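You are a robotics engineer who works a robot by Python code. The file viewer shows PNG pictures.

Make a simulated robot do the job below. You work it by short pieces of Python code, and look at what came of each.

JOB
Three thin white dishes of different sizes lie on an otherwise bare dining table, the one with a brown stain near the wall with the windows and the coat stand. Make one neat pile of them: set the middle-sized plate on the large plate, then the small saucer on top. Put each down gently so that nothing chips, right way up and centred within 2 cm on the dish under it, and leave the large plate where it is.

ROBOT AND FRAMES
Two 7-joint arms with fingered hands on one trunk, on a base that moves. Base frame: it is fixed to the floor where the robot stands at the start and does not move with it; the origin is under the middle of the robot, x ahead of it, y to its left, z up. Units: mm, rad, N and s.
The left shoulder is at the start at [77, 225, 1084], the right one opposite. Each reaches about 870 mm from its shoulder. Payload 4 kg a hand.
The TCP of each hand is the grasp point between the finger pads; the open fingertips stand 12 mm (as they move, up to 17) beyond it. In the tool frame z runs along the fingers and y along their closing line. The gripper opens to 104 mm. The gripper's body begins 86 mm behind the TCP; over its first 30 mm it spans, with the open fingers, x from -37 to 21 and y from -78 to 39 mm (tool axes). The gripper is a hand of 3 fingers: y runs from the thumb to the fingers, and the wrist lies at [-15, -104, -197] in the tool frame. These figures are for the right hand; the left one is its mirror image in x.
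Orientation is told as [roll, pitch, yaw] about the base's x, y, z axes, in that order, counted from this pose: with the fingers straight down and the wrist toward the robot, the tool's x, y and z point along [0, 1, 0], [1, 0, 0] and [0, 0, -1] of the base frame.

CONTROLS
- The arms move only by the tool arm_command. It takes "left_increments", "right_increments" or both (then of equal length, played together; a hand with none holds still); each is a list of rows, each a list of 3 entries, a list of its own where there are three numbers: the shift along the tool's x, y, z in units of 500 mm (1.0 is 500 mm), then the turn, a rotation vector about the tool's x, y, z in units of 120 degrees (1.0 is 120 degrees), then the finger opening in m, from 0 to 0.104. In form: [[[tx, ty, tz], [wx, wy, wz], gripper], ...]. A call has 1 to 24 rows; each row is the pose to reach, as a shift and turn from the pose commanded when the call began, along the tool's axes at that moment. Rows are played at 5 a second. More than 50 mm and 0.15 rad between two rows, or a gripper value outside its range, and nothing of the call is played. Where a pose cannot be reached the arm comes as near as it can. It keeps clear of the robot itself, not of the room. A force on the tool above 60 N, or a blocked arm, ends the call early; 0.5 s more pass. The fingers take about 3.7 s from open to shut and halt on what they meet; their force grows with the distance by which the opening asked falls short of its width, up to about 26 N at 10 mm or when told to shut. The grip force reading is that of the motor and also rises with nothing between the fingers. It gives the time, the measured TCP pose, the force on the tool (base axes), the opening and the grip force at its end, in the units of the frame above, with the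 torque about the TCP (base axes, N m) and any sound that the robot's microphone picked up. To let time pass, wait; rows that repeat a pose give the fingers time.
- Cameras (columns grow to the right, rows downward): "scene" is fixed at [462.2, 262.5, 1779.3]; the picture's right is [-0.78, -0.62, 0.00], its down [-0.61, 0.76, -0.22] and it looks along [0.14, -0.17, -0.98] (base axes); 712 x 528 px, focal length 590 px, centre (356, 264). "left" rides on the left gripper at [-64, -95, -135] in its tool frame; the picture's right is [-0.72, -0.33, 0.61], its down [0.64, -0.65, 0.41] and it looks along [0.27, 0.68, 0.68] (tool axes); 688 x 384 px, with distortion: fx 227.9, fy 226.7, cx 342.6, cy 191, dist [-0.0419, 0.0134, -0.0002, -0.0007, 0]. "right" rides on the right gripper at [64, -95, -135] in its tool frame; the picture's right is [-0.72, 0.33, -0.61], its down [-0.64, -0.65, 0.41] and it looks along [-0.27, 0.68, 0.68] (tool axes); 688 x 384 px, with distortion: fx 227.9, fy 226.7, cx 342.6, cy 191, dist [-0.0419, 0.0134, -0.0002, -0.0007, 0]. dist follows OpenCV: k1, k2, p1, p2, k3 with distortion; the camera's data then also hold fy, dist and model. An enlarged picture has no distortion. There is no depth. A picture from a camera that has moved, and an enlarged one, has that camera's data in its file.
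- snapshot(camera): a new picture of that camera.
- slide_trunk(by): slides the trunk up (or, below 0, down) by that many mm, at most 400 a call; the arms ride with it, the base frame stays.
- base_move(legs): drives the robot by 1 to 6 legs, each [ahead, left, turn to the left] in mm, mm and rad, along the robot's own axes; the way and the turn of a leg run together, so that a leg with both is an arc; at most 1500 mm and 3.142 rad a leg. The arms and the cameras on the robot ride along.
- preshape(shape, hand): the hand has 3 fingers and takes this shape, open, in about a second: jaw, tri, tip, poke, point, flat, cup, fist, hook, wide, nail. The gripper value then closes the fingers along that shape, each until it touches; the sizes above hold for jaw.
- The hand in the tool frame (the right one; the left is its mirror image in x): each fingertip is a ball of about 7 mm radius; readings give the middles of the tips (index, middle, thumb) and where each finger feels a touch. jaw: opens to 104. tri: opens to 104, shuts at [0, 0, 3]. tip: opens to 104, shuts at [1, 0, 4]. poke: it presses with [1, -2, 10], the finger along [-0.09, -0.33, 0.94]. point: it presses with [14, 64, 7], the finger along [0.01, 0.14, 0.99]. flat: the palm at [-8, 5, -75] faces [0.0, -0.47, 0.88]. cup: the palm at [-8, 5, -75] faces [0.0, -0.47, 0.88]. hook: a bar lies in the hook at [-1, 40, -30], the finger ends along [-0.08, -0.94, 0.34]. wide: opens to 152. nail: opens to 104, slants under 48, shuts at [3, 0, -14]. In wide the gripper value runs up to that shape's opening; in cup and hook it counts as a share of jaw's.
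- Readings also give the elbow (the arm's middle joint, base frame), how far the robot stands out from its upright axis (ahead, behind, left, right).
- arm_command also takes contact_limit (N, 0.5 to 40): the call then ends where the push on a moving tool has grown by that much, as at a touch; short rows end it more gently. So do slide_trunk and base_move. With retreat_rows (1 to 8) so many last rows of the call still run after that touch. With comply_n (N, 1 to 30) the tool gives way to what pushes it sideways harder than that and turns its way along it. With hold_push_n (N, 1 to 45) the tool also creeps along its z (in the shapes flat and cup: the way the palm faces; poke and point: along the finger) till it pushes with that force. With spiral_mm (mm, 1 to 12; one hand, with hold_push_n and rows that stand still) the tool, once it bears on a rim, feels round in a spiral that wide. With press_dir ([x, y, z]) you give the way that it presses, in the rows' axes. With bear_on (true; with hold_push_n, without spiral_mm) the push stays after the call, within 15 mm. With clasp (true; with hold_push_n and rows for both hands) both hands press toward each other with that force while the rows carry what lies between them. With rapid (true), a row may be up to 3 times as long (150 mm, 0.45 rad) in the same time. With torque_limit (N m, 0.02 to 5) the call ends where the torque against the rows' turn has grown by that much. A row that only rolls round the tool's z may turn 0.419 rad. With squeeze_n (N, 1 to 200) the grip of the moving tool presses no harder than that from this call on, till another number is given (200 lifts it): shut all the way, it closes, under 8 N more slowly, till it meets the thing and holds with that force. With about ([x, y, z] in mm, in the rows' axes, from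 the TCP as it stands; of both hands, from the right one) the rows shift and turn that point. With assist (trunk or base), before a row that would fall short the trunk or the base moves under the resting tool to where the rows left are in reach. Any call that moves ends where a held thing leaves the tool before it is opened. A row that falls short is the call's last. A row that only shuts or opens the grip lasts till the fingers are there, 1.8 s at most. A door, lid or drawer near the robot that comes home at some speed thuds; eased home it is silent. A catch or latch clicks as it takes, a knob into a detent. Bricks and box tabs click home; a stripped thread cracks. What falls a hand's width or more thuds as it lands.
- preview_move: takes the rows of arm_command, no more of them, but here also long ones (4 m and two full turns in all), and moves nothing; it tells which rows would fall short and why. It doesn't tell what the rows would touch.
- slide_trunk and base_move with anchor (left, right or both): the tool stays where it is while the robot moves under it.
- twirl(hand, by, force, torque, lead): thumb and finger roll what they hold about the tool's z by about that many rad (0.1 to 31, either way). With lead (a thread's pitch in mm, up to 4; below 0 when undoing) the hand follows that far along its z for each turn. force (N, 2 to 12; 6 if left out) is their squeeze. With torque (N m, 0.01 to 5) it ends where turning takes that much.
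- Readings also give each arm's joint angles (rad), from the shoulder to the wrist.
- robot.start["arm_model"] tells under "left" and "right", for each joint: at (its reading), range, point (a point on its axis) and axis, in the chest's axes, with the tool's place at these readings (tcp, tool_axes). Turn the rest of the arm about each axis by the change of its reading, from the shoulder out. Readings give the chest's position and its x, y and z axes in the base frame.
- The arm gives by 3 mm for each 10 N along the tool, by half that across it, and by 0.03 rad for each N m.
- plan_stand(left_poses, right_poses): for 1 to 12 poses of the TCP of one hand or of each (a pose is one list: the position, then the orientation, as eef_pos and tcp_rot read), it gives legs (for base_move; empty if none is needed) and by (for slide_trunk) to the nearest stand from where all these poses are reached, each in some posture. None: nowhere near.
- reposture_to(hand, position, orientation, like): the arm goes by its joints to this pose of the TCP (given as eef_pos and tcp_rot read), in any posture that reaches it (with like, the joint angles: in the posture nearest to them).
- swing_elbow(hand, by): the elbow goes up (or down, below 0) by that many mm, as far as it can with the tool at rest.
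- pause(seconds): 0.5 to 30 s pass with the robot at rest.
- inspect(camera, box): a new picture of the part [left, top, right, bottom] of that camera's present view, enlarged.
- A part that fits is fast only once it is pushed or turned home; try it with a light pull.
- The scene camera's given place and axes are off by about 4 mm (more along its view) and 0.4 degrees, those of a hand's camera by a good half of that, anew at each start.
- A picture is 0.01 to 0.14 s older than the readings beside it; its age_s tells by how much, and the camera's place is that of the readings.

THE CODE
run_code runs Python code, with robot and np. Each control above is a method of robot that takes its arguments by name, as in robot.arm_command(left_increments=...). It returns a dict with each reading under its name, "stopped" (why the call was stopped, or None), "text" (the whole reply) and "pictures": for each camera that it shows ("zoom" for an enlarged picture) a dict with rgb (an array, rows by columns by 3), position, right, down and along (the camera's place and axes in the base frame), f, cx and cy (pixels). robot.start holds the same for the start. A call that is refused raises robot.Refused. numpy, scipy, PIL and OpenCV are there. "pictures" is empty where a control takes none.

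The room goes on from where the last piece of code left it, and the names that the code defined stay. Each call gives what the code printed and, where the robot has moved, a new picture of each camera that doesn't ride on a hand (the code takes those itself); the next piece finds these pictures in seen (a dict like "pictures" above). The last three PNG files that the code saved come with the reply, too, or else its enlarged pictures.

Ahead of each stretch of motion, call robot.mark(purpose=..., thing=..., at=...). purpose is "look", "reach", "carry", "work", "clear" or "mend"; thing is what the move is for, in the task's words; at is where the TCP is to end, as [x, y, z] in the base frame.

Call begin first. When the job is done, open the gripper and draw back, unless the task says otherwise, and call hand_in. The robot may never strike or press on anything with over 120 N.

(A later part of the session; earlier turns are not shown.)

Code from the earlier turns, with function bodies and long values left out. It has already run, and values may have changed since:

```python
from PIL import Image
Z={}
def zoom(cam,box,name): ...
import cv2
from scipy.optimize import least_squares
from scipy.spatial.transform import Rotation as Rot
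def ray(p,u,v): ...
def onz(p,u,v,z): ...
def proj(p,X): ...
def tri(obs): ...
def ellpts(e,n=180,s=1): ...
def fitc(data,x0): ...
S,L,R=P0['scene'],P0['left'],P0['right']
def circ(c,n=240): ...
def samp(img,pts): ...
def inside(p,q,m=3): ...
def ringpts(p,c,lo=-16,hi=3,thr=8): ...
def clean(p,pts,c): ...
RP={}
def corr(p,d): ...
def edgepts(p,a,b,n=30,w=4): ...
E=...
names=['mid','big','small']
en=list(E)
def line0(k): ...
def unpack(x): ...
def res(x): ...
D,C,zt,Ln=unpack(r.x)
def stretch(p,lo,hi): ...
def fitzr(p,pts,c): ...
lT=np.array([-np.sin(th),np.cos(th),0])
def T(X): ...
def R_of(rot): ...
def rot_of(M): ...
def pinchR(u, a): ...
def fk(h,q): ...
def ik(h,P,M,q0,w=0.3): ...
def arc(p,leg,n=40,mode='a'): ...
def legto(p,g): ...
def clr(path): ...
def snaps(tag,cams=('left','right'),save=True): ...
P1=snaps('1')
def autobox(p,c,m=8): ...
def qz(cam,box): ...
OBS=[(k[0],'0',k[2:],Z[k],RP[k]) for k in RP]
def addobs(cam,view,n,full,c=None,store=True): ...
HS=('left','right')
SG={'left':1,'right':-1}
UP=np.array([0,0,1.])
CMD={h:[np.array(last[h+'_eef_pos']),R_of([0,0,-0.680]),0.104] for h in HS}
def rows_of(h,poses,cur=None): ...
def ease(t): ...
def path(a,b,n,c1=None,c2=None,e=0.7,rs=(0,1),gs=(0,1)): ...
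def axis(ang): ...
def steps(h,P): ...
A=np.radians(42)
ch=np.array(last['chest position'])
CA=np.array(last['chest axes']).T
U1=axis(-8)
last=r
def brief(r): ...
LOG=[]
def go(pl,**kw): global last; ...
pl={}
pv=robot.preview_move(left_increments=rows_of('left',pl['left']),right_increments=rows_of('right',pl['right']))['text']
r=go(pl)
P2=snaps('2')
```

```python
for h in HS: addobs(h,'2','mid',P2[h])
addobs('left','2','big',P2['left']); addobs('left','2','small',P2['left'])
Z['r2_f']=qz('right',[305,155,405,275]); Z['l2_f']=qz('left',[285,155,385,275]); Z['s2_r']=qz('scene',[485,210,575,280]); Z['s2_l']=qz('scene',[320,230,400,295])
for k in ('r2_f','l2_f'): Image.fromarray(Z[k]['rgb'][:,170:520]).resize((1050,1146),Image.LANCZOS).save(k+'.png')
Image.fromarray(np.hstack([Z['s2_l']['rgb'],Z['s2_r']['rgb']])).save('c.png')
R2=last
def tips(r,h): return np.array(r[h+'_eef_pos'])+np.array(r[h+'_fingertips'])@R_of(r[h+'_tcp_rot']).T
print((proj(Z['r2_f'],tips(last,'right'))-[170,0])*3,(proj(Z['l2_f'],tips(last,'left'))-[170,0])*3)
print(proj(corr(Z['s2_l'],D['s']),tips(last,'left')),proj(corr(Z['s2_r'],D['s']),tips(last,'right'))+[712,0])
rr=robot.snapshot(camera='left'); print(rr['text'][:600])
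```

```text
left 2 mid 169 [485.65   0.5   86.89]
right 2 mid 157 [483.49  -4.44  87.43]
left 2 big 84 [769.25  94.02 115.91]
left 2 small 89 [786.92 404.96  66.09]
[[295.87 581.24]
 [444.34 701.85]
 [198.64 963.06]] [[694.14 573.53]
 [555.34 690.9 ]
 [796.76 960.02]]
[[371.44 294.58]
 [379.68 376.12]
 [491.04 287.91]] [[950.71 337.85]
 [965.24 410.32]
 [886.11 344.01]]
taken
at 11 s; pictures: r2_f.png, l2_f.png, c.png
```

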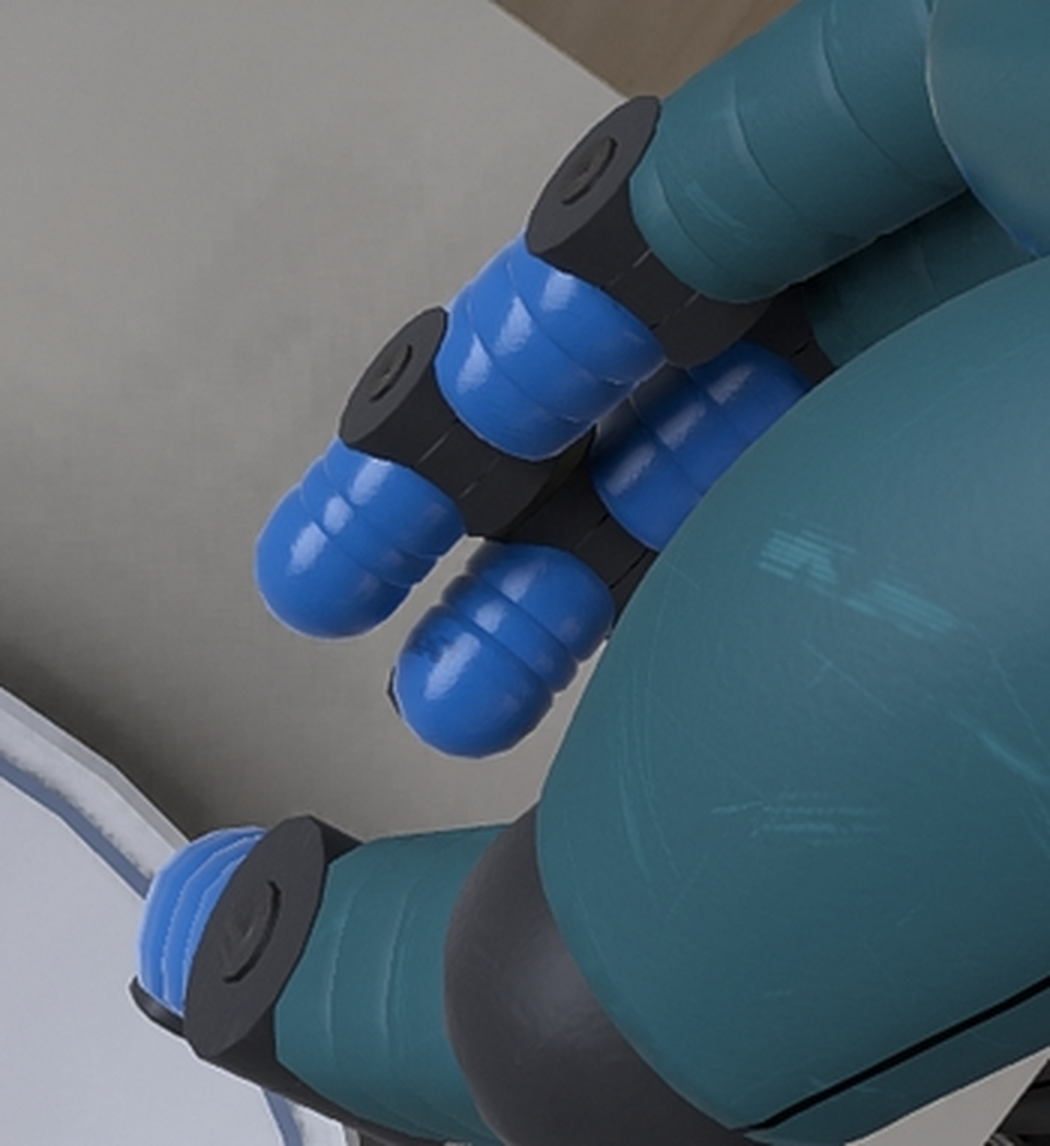

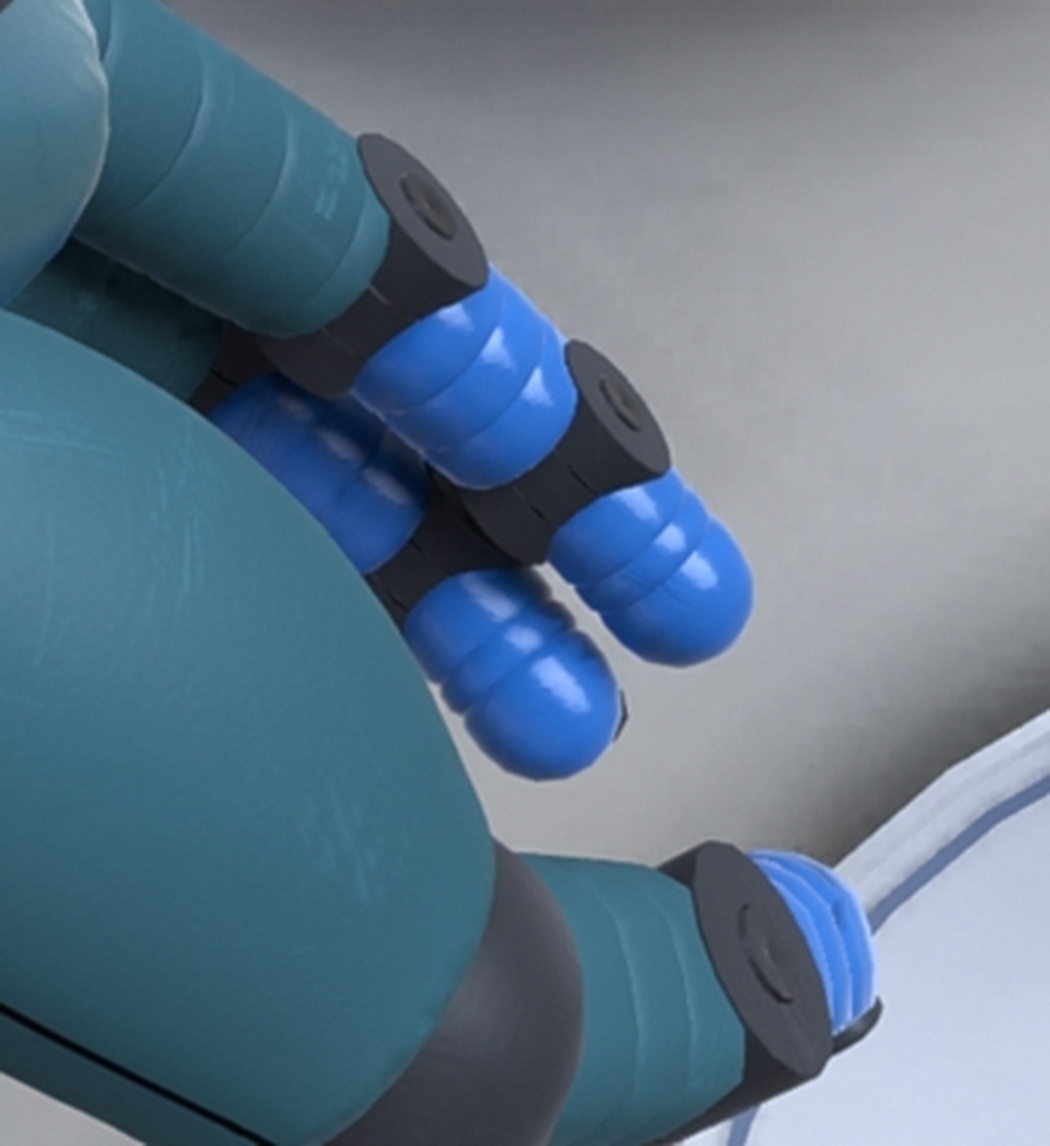

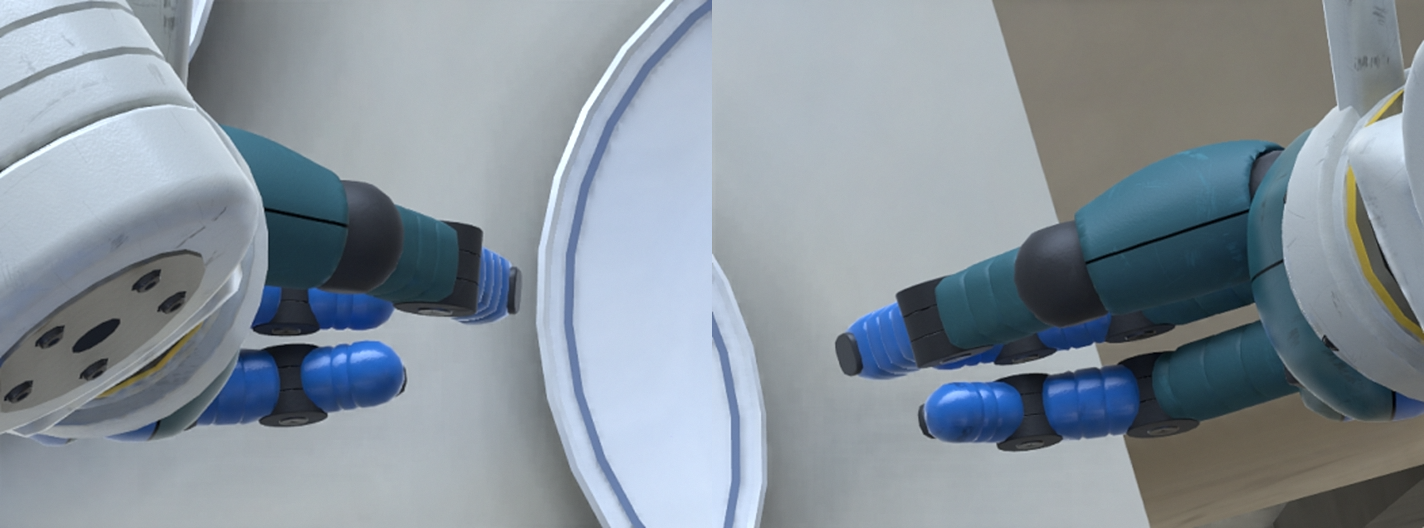

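```python
def corr2(p,m,v=None):
    # m: mount error in the camera's axes; v: reading error of that view (base axes, about the TCP)
    q=dict(p); Ac=np.stack([p['right'],p['down'],p['along']],1)
    A2=Ac@Rot.from_rotvec(m[3:]*1e-3).as_matrix(); pos=p['position']+Ac@m[:3]
    if v is not None:
        M=Rot.from_rotvec(v[3:]*1e-3).as_matrix(); piv=p['position']+Ac@np.array([0,47,174.])
        pos=piv+M@(pos-piv)+v[:3]; A2=M@A2
    q['position']=pos; q['right'],q['down'],q['along']=A2.T
    return q
TIPOBS=[('r','2',Z['r2_f'],'right',0,(333/3+170,560/3)),('r','2',Z['r2_f'],'right',1,(472/3+170,680/3)),('l','2',Z['l2_f'],'left',0,(677/3+170,590/3)),('l','2',Z['l2_f'],'left',1,(543/3+170,702/3))]
STIP=[(Z['s2_l'],'left',1,(371,373)),(Z['s2_r'],'right',1,(956-712,412))]
STAIN=[[('s','0',Z['s_stain'],188,252),('l','1',Z['l1_stain'],168,273),('r','1',Z['r1_stain'],298,106)],
       [('s','0',Z['s_stain'],481,381),('l','1',Z['l1_stain'],534,201),('r','1',Z['r1_stain'],346,330)],
       [('s','0',Z['s_stain'],258,265),('l','1',Z['l1_stain'],240,243),('r','1',Z['r1_stain'],328,159)],
       [('s','0',Z['s_stain'],345,385),('l','1',Z['l1_stain'],396,275),('r','1',Z['r1_stain'],259,249)]]
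def bundle():
    views=sorted({(c,v) for c,v,*_ in OBS if c!='s'})
    x0=np.concatenate([np.zeros(18)]+[C[n] for n in names]+[[751,0]]+[Ln[k] for k in en]+[np.zeros(6*len(views))])
    def un(x):
        Dm=dict(s=x[0:6],l=x[6:12],r=x[12:18]); V={k:x[40+6*i:46+6*i] for i,k in enumerate(views)}
        return Dm,{n:x[18+4*i:22+4*i] for i,n in enumerate(names)},x[30],x[31],{k:x[32+2*i:34+2*i] for i,k in enumerate(en)},V
    def res(x):
        Dm,Cc,z,nu,Lx,V=un(x); o=[]; cp=lambda c,v,p:corr2(p,Dm[c],V.get((c,v)))
        for c,v,n,p,pts in OBS:
            k=Cc[n]; pts=pts[::2]; W=onz(cp(c,v,p),pts[:,0],pts[:,1],k[2]); o.append((np.hypot(W[:,0]-k[0],W[:,1]-k[1])-k[3])/0.4)
        for k in en:
            for c,p,q in E[k]:
                W=onz(cp(c,'0',p),q[:,0],q[:,1],z); o.append((W[:,0]*np.cos(Lx[k][0])+W[:,1]*np.sin(Lx[k][0])-Lx[k][1])/(10 if (c!='s' and k in('far','left')) else 4))
        for ob in STAIN:
            W=np.vstack([onz(cp(c,v,p),a+.5,b+.5,z) for c,v,p,a,b in ob])[:,:2]; o.append(((W-W.mean(0))/0.6).ravel())
        for c,v,p,h,i,uv in TIPOBS:
            o.append((proj(corr2(p,Dm[c]),tips(R2,h)[i]+nu*SG[h]*U1)[0]-uv)/1.2)
        for p,h,i,uv in STIP:
            o.append((proj(corr2(p,Dm['s']),tips(R2,h)[i]+nu*SG[h]*U1+V[(h[0],'2')][:3])[0]-uv)/1.5)
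        o+=[Dm['s']/np.array([3,3,5,5,5,5]),Dm['l']/np.array([1.7,1.7,1.7,3,3,3]),Dm['r']/np.array([1.7,1.7,1.7,3,3,3]),[nu/1.0]]
        for k in views: o.append(V[k]/np.array([.6,.6,.6,2,2,2]))
        return np.concatenate(o)
    r=least_squares(res,x0,loss='soft_l1',f_scale=2); print(np.std(r.fun),np.sqrt(np.diag(np.linalg.inv(r.jac.T@r.jac)))[18:32])
    return un(r.x)
Dm,C2,zt,nu,_,V=bundle(); print(Dm,C2,zt,nu,V,sep='\n')
def totool(r,h,X): return (np.atleast_2d(X)-r[h+'_eef_pos'])@R_of(r[h+'_tcp_rot'])
p=corr2(Z['r2_f'],Dm['r']); Mr=R_of(R2['right_tcp_rot']); o=totool(R2,'right',p['position'])[0]
for nm,u,v,xs in (('DIP',392,374,(15,17,19)),('PIP',590,172,(18,20,22)),('thumb IP',255,935,(9,11,13))):
    d=ray(p,u/3+170,v/3)[0]@Mr
    print(nm,[o+d*(x-o[0])/d[0] for x in xs])
ps=corr2(Z['s2_r'],Dm['s'])
print('idx DIP',totool(R2,'right',tri([(p,470/3+170,435/3),(ps,1010-712,327)])[0]),'idx PIP',totool(R2,'right',tri([(p,660/3+170,232/3),(ps,1133-712,300)])[0]))
```

```text
0.31312341762433793 [0.35 0.35 0.53 0.1  0.43 0.37 0.54 0.13 0.58 0.47 0.56 0.09 0.72 0.37]
{'s': array([ 0.52, -0.44,  1.03,  1.92,  4.49,  6.27]), 'l': array([ 0.97, -0.81, -2.26,  3.64,  0.79,  1.41]), 'r': array([-2.44,  1.22,  1.27, -3.28, -0.2 ,  1.48])}
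{'mid': array([486.15,  -1.53, 766.26,  87.7 ]), 'big': array([773.29,  91.99, 770.36, 117.52]), 'small': array([792.02, 406.23, 765.55,  66.72])}
750.7807917407952
0.13331119090457436
{('l', '0'): array([-1.1 ,  0.17, -0.2 , -0.12, -0.22,  0.96]), ('l', '1'): array([-0.42, -0.16,  0.76, -1.63,  0.39, -1.05]), ('l', '2'): array([ 0.36, -0.27, -0.3 ,  0.06,  0.24, -2.04]), ('r', '0'): array([ 0.86, -0.37,  0.31, -0.05,  0.16,  0.59]), ('r', '1'): array([ 0.24,  0.03, -0.56,  0.03, -0.94, -1.37]), ('r', '2'): array([-0.07,  0.7 ,  0.07,  1.18,  0.15, -0.02])}
DIP [array([ 15.  ,  22.97, -12.77]), array([ 17.  ,  18.09, -17.79]), array([ 19.  ,  13.21, -22.81])]
PIP [array([ 18.  ,  27.77, -38.17]), array([ 20.  ,  22.36, -42.4 ]), array([ 22.  ,  16.94, -46.63])]
thumb IP [array([  9.  , -29.11, -19.31]), array([ 11.  , -31.54, -23.53]), array([ 13.  , -33.96, -27.76])]
idx DIP [[ 5.58 26.12 -8.67]] idx PIP [[  7.9   34.55 -33.42]]
at 11 s; pictures: none, as the robot has not moved
```

```python
C.update(C2)
cl=lambda p,v='2':corr2(p,Dm['l'],V.get(('l',v))); cr=lambda p,v='2':corr2(p,Dm['r'],V.get(('r',v))); cs=lambda p:corr2(p,Dm['s'])
def profile(cam,full,cf,n,ang,w=14):
    c=C[n]; u=np.array([np.cos(ang),np.sin(ang),0]); X=np.r_[c[:3]]+u*(c[3]+4)
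    q=proj(cf(full),X)[0]; p=cf(qz(cam,[q[0]-w*1.8,q[1]-w,q[0]+w*1.8,q[1]+w]))
    rr=np.arange(-4,12,0.025); tt=np.arange(-4,4,0.05); t=np.array([-u[1],u[0],0])
    G=np.r_[c[:3]]+(c[3]+rr)[None,:,None]*u+tt[:,None,None]*t
    qq=proj(p,G.reshape(-1,3))-0.5
    im=np.stack([samp(p['rgb'][...,k].astype(float),qq) for k in range(3)],1).reshape(len(tt),len(rr),3).astype(np.uint8).copy()
    d=X-p['position']; k=(d@u)/d[2]
    for m in range(-4,12): cv2.line(im,((m+4)*40,0),((m+4)*40,12),(255,0,0),1); cv2.putText(im,str(m),((m+4)*40+2,24),0,0.4,(255,0,0),1)
    cv2.putText(im,f'{cam} {n} k={k:.2f}',(5,150),0,0.5,(255,0,0),1)
    return im   # a point (dr,dz) off the ring shows at dr - k*dz
def angto(n,p): d=p['position'][:2]-C[n][:2]; return np.arctan2(d[1],d[0])
ims=[profile('left',P2['left'],cl,'mid',angto('mid',P2['left'])),profile('left',P2['left'],cl,'mid',angto('mid',P2['left'])-2.0),profile('right',P2['right'],cr,'mid',angto('mid',P2['right'])),profile('right',P2['right'],cr,'mid',angto('mid',P2['right'])+2.2),
profile('left',P2['left'],cl,'small',angto('small',P2['left'])+0.3),profile('left',P2['left'],cl,'small',angto('small',P2['left'])+2.2),profile('scene',S,cs,'mid',0.7),profile('scene',S,cs,'small',2.2)]
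Image.fromarray(np.vstack([np.hstack(ims[i:i+2]) for i in range(0,8,2)])).save('a.png')
Image.fromarray(qz('left',[20,0,140,90])['rgb']).save('b.png')
```

```text
Traceback (most recent call last):
  File "code16", line 17, in <module>
    profile('left',P2['left'],cl,'small',angto('small',P2['left'])+0.3),profile('left',P2['left'],cl,'small',angto('small',P2['left'])+2.2),profile('scene',S,cs,'mid',0.7),profile('scene',S,cs,'small',2.2)]
    ~~~~~~~^^^^^^^^^^^^^^^^^^^^^^^^^^^^^^^^^^^^^^^^^^^^^^^^^^^^^^^^^^^^
  File "code16", line 6, in profile
    q=proj(cf(full),X)[0]; p=cf(qz(cam,[q[0]-w*1.8,q[1]-w,q[0]+w*1.8,q[1]+w]))
                                ~~^^^^^^^^^^^^^^^^^^^^^^^^^^^^^^^^^^^^^^^^^^^
  File "code12", line 5, in qz
    def qz(cam,box): return robot.inspect(camera=cam,box=[int(b) for b in box])['pictures']['zoom']
                            ~~~~~~~~~~~~~^^^^^^^^^^^^^^^^^^^^^^^^^^^^^^^^^^^^^^
Refused: -7 is not a number from 0 to 384
at 11 s; pictures: 054_zoom.png, 055_zoom.png, 056_zoom.png
```

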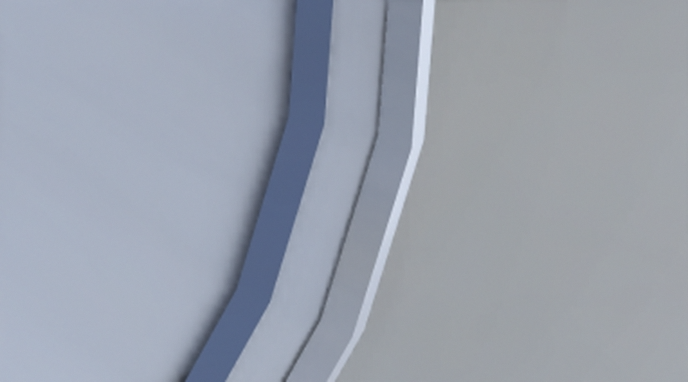

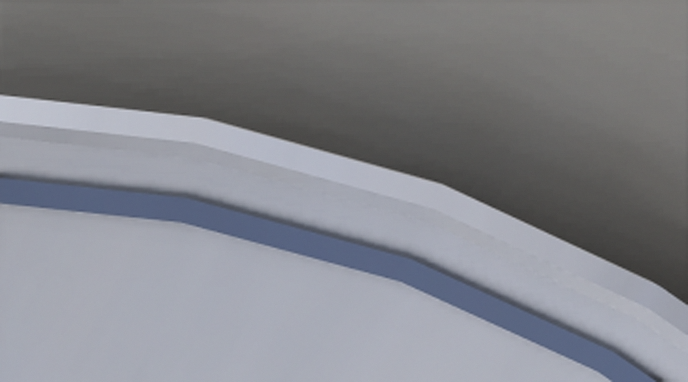

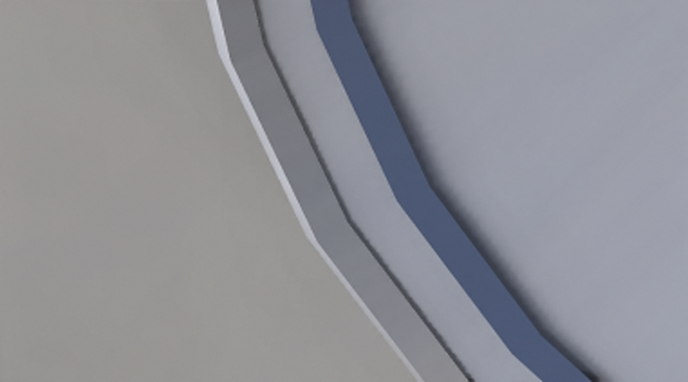

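```python
def qz(cam,box):
    w,h=(712,528) if cam=='scene' else (688,384)
    return robot.inspect(camera=cam,box=[int(np.clip(b,0,m)) for b,m in zip(box,(w,h,w,h))])['pictures']['zoom']
ims=[profile('left',P2['left'],cl,'mid',angto('mid',P2['left'])),profile('left',P2['left'],cl,'mid',angto('mid',P2['left'])-2.0),profile('right',P2['right'],cr,'mid',angto('mid',P2['right'])),profile('right',P2['right'],cr,'mid',angto('mid',P2['right'])+2.2),
profile('left',P2['left'],cl,'small',angto('small',P2['left'])-0.3),profile('left',P2['left'],cl,'small',angto('small',P2['left'])+3.1),profile('right',P2['right'],cr,'big',angto('big',P2['right'])),profile('left',P2['left'],cl,'big',angto('big',P2['left']))]
Image.fromarray(np.vstack([np.hstack(ims[i:i+2]) for i in range(0,8,2)])).save('a.png')
Image.fromarray(qz('left',[20,0,140,90])['rgb']).save('b.png')
```

```text
Traceback (most recent call last):
  File "code17", line 6, in <module>
    profile('left',P2['left'],cl,'small',angto('small',P2['left'])-0.3),profile('left',P2['left'],cl,'small',angto('small',P2['left'])+3.1),profile('right',P2['right'],cr,'big',angto('big',P2['right'])),profile('left',P2['left'],cl,'big',angto('big',P2['left']))]
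                                                                        ~~~~~~~^^^^^^^^^^^^^^^^^^^^^^^^^^^^^^^^^^^^^^^^^^^^^^^^^^^^^^^^^^^^
  File "code16", line 6, in profile
    q=proj(cf(full),X)[0]; p=cf(qz(cam,[q[0]-w*1.8,q[1]-w,q[0]+w*1.8,q[1]+w]))
                                ~~^^^^^^^^^^^^^^^^^^^^^^^^^^^^^^^^^^^^^^^^^^^
  File "code17", line 4, in qz
    return robot.inspect(camera=cam,box=[int(np.clip(b,0,m)) for b,m in zip(box,(w,h,w,h))])['pictures']['zoom']
           ~~~~~~~~~~~~~^^^^^^^^^^^^^^^^^^^^^^^^^^^^^^^^^^^^^^^^^^^^^^^^^^^^^^^^^^^^^^^^^^^^
Refused: the box must be [left, top, right, bottom]
at 11 s; pictures: 059_zoom.png, 060_zoom.png, 061_zoom.png
```

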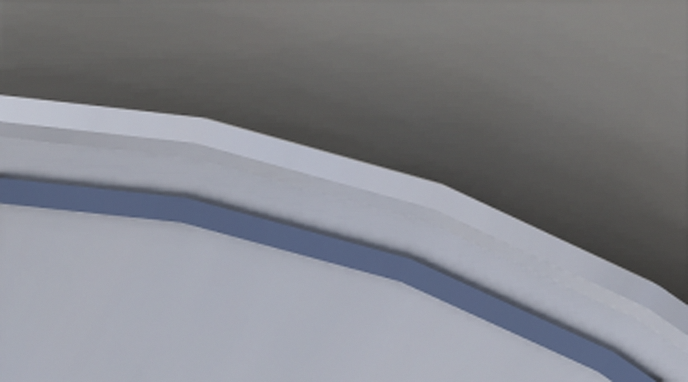

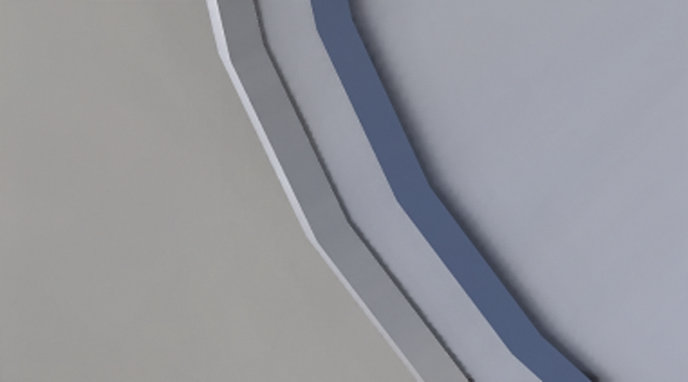

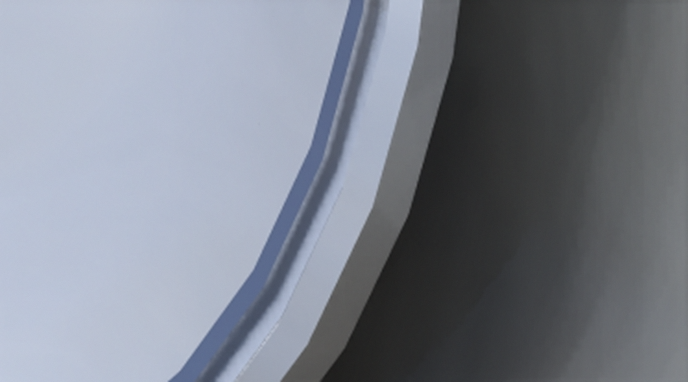

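```python
jobs=[('left',cl,'mid',0),('left',cl,'mid',-2.0),('right',cr,'mid',0),('right',cr,'mid',2.2),('left',cl,'small',-0.3),('left',cl,'small',-1.2),('right',cr,'big',0.1),('left',cl,'big',0)]
ims=[]
for cam,cf,n,da in jobs:
    try: ims.append(profile(cam,P2[cam],cf,n,angto(n,P2[cam])+da))
    except robot.Refused: ims.append(np.zeros_like(ims[0]))
Image.fromarray(np.vstack([np.hstack(ims[i:i+2]) for i in range(0,8,2)])).save('a.png')
```

```text
at 11 s; pictures: a.png
```

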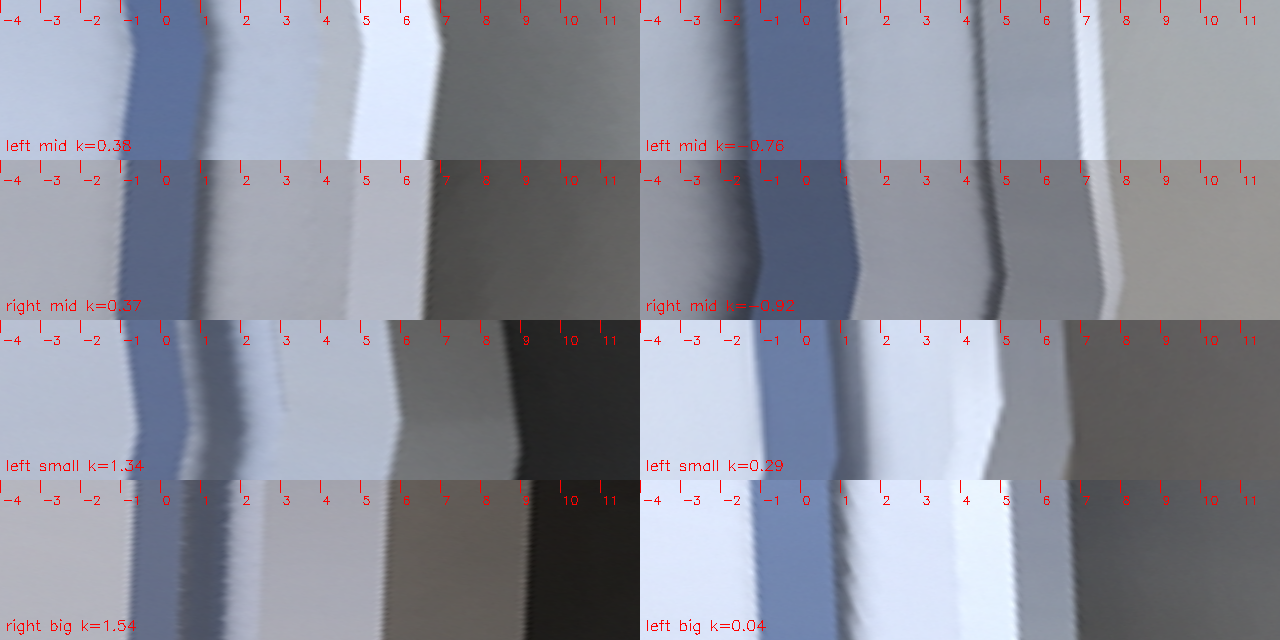

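```python
for h in HS:
    v=V[(h[0],'2')]
    CMD[h][0]=np.array(R2[h+'_eef_pos'])+v[:3]
A=np.radians(50)
def ballpose(h,cen,U,rad,z,g,a=None,gcmd=None):
    # pose that puts the middle between the two fingertips at radius rad, height z, at opening g (mm)
    u=SG[h]*U; M=pinchR(u,A if a is None else a); b=np.array([2.6*SG[h],7+g/2,4.0])
    return [np.r_[cen[:2],z]+u*rad-M@b,M,(g if gcmd is None else gcmd)/1000]
def rel(r,cen,U):
    for h in HS:
        X=tips(r,h); d=X-np.r_[cen[:2],0]; u=SG[h]*U; t=np.cross(U,UP)
        print(h,'tips (radial, ahead, z)',np.stack([d@u,d@t,X[:,2]],1).round(1).tolist())
pl={}
for h in HS:
    e=ballpose(h,C['mid'],U1,105,762.5,13); p0=CMD[h][0]; u=SG[h]*U1
    pl[h]=path(CMD[h],e,8,p0+(e[0]-p0)*np.array([.2,.2,.4]),e[0]+u*9+UP*10,gs=(0,0.25))
robot.mark(purpose='reach',thing='middle-sized plate',at=ballpose('right',C['mid'],U1,98.5,759.2,9)[0].round(0).tolist())
r=go(pl); rel(r,C['mid'],U1)
P3=snaps('3',save=False)
def locate(h,full,n,c=None,tilt=False):
    # ring of dish n as the hand's camera sees it, in the frame of that hand's present reading
    c=np.array(C[n] if c is None else c,float); p=corr2(qz(h,autobox(full,c)),Dm[h[0]]); pts=ringpts(p,c,-7,7); pts,x=clean(p,pts,c)
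    def f(x):
        W=onz(p,pts[:,0],pts[:,1],x[2]); return np.hypot(W[:,0]-x[0],W[:,1]-x[1])-C[n][3]
    s=least_squares(f,c[:3],loss='soft_l1',f_scale=0.3); return s.x,len(pts),np.std(s.fun)
def relvis(r,P,n,U,c=None):
    o={}
    for h in HS:
        x,k,sd=locate(h,P[h],n,c); d=tips(r,h)-x; u=SG[h]*U; t=np.cross(U,UP); o[h]=x
        print(h,n,x,k,round(sd,2),'tips from bead (out, ahead, up)',np.stack([d@u-C[n][3]-5.1,d@t,d[:,2]],1).round(1).tolist())
    return o
o3=relvis(r,P3,'mid',U1)
def fingerpic(name='a.png'):
    a=qz('left',[285,155,405,285])['rgb'][:,150:540]; b=qz('right',[285,155,405,285])['rgb'][:,150:540]
    Image.fromarray(np.hstack([a,b])).resize((1560,764),Image.LANCZOS).save(name)
fingerpic()
```

```text
t 13.0 stopped None
left [557.   62.6 772.8] err [-2.05 -0.27 -1.44] rot [ 1.45 -1.56 -0.31] F [0.1, -0.3, 0.5] T [0.04, -0.01, -0.01] gap 12.0 0.1 [[-6.1, 13.1, 4.1], [11.1, 14.0, 3.7], [-0.7, -14.8, 2.4]]
right [415.5 -71.3 776.2] err [-1.31 -1.57  1.96] rot [-2.58  0.51  2.  ] F [0.1, 0.9, 0.2] T [0.0, 0.01, 0.03] gap 14.1 0.0 [[5.4, 13.0, 4.5], [-11.0, 14.3, 4.6], [0.2, -14.0, 3.4]]
left_joint angles: [0.876, 0.077, -1.063, 1.339, 0.822, -1.587, 2.663]
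left_elbow: [669.3, 417.5, 992.7]
right_joint angles: [0.009, 0.787, -0.059, 1.845, 0.845, -1.707, 1.955]
right_elbow: [91.3, 67.6, 965.2]
left joints allow a turn about the tool's z of: [6.283, -0.873]
right joints allow a turn about the tool's z of: [1.396, -4.363]
chest position: [296.3, 478.0, 1191.3]
left tips (radial, ahead, z) [[103.0, 7.5, 761.3], [103.9, -9.7, 761.0], [82.7, 2.1, 780.4]]
right tips (radial, ahead, z) [[106.3, 8.3, 764.4], [107.3, -8.1, 763.5], [86.3, 3.0, 782.6]]
left mid [487.37  -1.57 766.08] 107 0.11 tips from bead (out, ahead, up) [[9.3, 6.6, -4.8], [10.3, -10.6, -5.1], [-11.0, 1.2, 14.4]]
right mid [486.61  -1.62 766.14] 108 0.12 tips from bead (out, ahead, up) [[13.8, 7.9, -1.7], [14.8, -8.5, -2.7], [-6.2, 2.6, 16.4]]
at 13 s; pictures: scene, a.png
```

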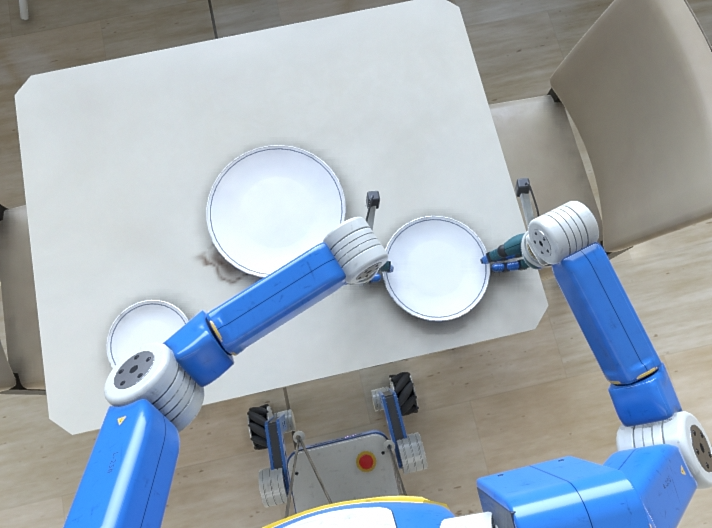

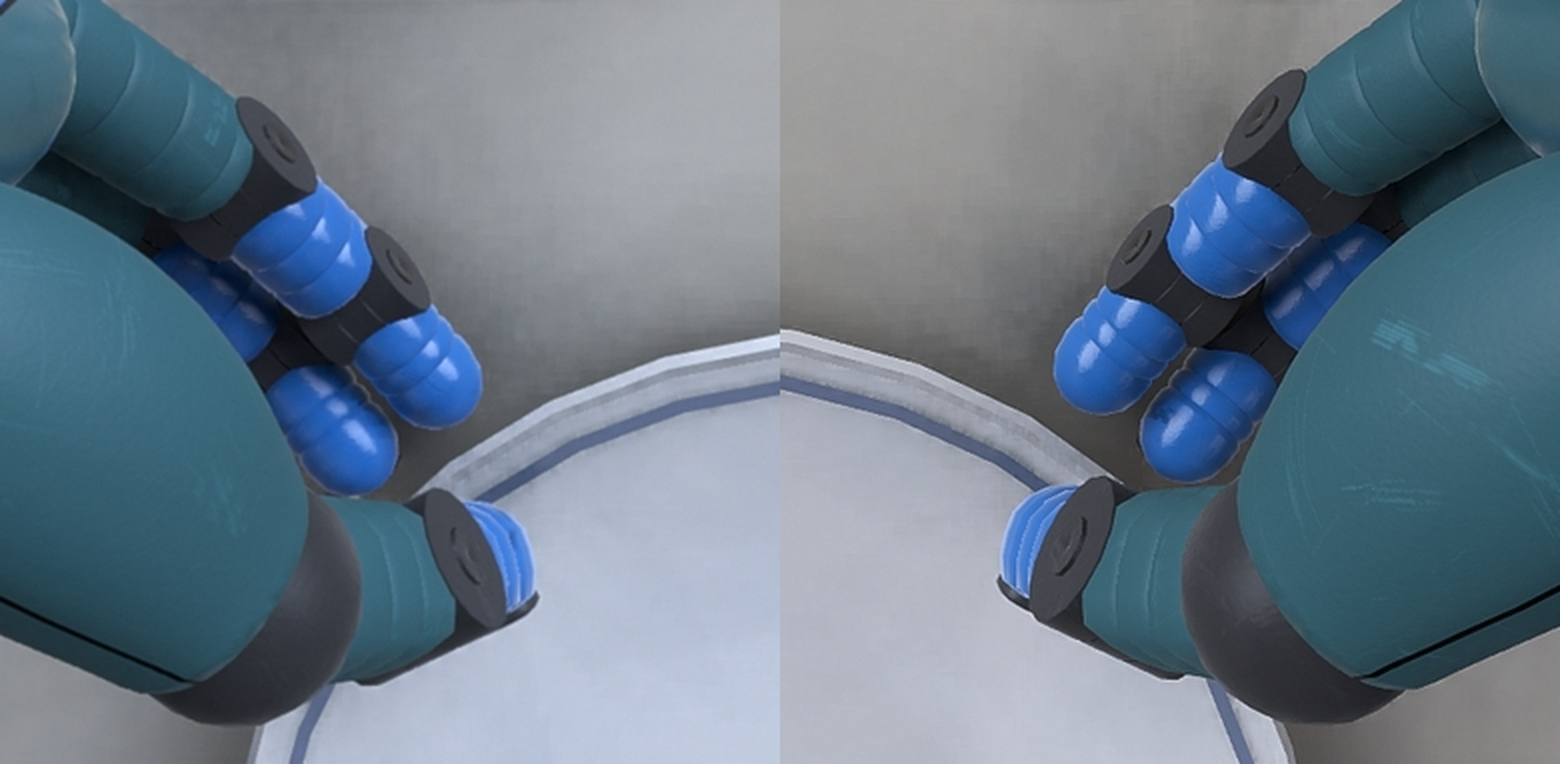

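```python
def resync(r,o,cen):
    for h in o: CMD[h][0]=np.array(r[h+'_eef_pos'])+(np.array(cen[:3])-o[h])
resync(r,o3,C['mid'])
pl={}
for h in HS:
    e=ballpose(h,C['mid'],U1,98.0,758.8,9.5); p0=CMD[h][0]; u=SG[h]*U1
    pl[h]=path(CMD[h],e,6,p0+(e[0]-p0)*np.array([.15,.15,.55]),p0+(e[0]-p0)*np.array([.6,.6,1]),e=0.3,gs=(0,0.1))
    print(e[0]-p0)
r=go(pl,contact_limit=4); rel(r,C['mid'],U1)
P4=snaps('4',save=False); o4=relvis(r,P4,'mid',U1); fingerpic()
```

```text
[-0.87 -3.63 -3.57]
[ 5.9   5.34 -6.9 ]
t 15.0 stopped stopped in row 6 (right hand): the force on the tool changed by as much as was asked; the commanded pose now lies on the row's line, as far along as the tool got
left [558.1  59.8 770.4] err [0. 0. 0.] rot [0. 0. 0.] F [0.1, 0.3, -0.5] T [0.02, -0.02, -0.02] gap 7.9 0.0 [[-6.0, 11.8, 3.6], [10.3, 11.4, 4.6], [0.1, -13.0, 3.3]]
right [420.1 -65.  768.9] err [0. 0. 0.] rot [0. 0. 0.] F [-0.1, 1.6, 3.6] T [-0.03, 0.1, -0.02] gap 10.5 0.0 [[6.5, 12.5, 4.8], [-10.7, 11.1, 3.2], [0.3, -13.1, 3.3]]
left_joint angles: [0.878, 0.066, -1.065, 1.314, 0.819, -1.576, 2.655]
left_elbow: [666.9, 412.1, 993.1]
right_touch: [-, [-10.6, 30.9, 0.5], -]
right_joint angles: [0.01, 0.775, -0.075, 1.841, 0.829, -1.7, 1.962]
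right_elbow: [93.5, 66.9, 963.1]
left joints allow a turn about the tool's z of: [6.283, -0.873]
right joints allow a turn about the tool's z of: [1.396, -4.363]
chest position: [294.5, 479.2, 1191.9]
stopped in row 6 (right hand): the force on the tool changed by as much as was asked; the commanded pose now lies on the row's line, as far along as the tool got
left tips (radial, ahead, z) [[101.2, 10.2, 760.1], [100.2, -6.1, 759.6], [82.4, 4.1, 776.2]]
right tips (radial, ahead, z) [[98.1, 7.9, 757.2], [98.1, -9.3, 759.3], [79.4, 1.7, 774.8]]
left mid [486.38  -2.96 766.38] 106 0.11 tips from bead (out, ahead, up) [[9.2, 9.0, -6.3], [8.3, -7.3, -6.8], [-9.6, 2.9, 9.8]]
right mid [486.39  -1.51 766.09] 104 0.1 tips from bead (out, ahead, up) [[5.5, 7.8, -8.9], [5.5, -9.4, -6.8], [-13.2, 1.5, 8.7]]
at 15 s; pictures: scene, a.png
```

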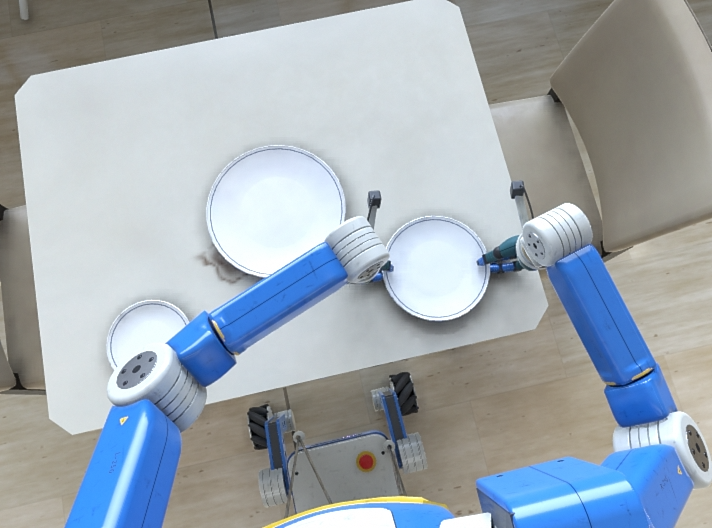

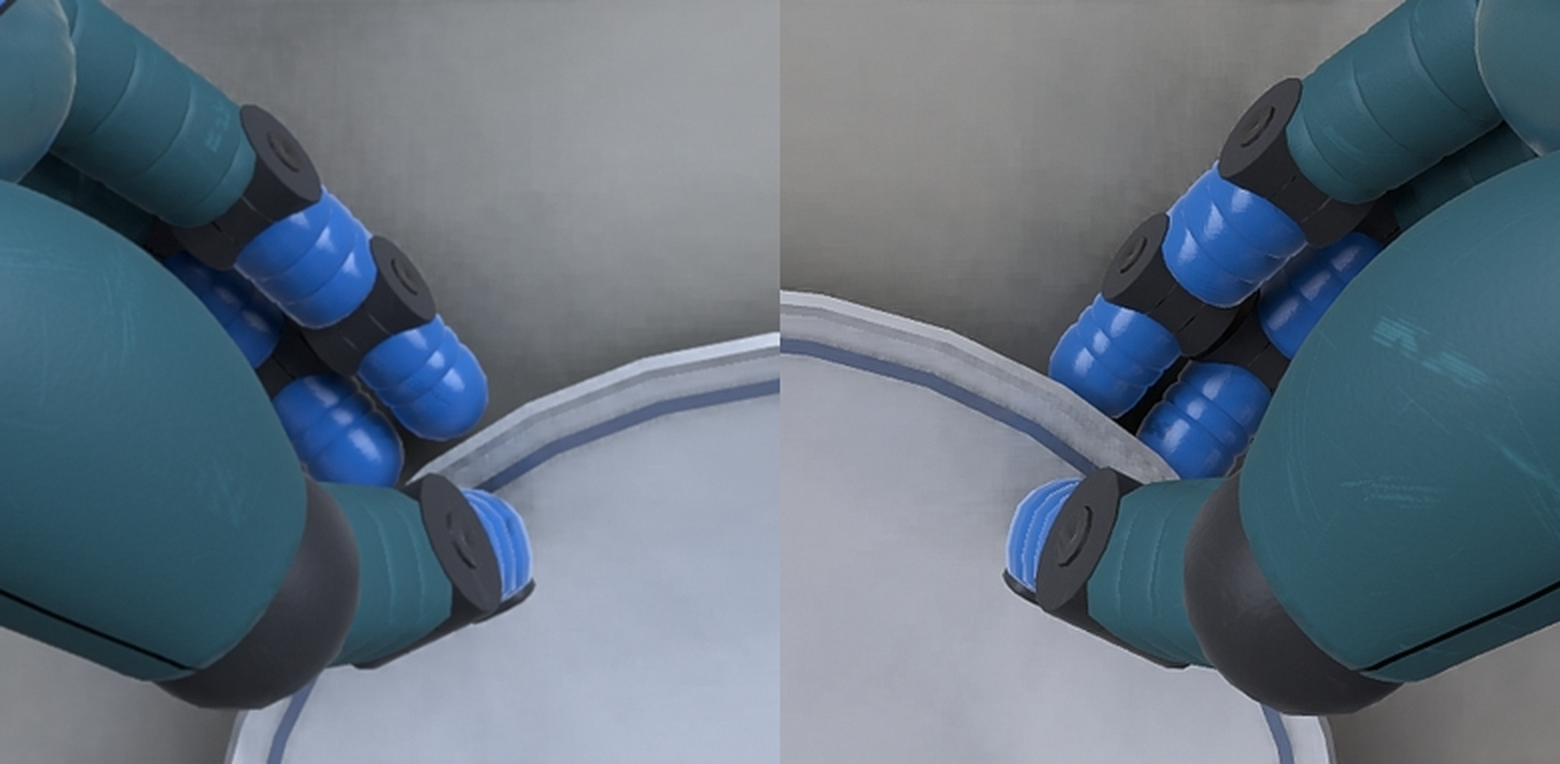

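```python
s0=robot.start
pr=corr2(Z['r_fing'],Dm['r'],V[('r','0')]); ps=corr2(Z['s_rh'],Dm['s'])
for nm,a,b in (('DIP',(227.5,213),(171,243)),('PIP',(290,173),(206,232)),('tip',(213,256),(153,237))):
    X,e=tri([(pr,*a),(ps,*b)]); print(nm,totool(s0,'right',X-V[('r','0')][:3]),e)
X,e=tri([(corr2(Z['r_thumb'],Dm['r'],V[('r','0')]),260,194),(ps,499,449)]); print('IP',totool(s0,'right',X-V[('r','0')][:3]),e)
R4=last
Z['r4_f']=qz('right',[315,160,385,245]); Z['s4_r']=qz('scene',[470,235,540,285])
Image.fromarray(Z['r4_f']['rgb'][:,170:520]).resize((1050,1146),Image.LANCZOS).save('a.png')
Image.fromarray(Z['s4_r']['rgb']).resize((1424,1056),Image.LANCZOS).save('b.png')
Image.fromarray(Z['s_rh']['rgb'][50:290,110:350]).resize((960,960),Image.LANCZOS).save('c.png')
```

```text
DIP [[ 14.46  52.56 -10.44]] [array([-0.7, -0.3]), array([ 0.1, -0.3])]
PIP [[ 16.33  44.35 -33.25]] [array([0.5, 0.2]), array([-0.5,  0.5])]
tip [[ 7.12 59.77  7.26]] [array([-5.6, -2.6]), array([ 2.5, -3.7])]
IP [[ 10.08 -53.   -15.56]] [array([-0., -0.]), array([-0.2,  0.1])]
at 15 s; pictures: a.png, b.png, c.png
```

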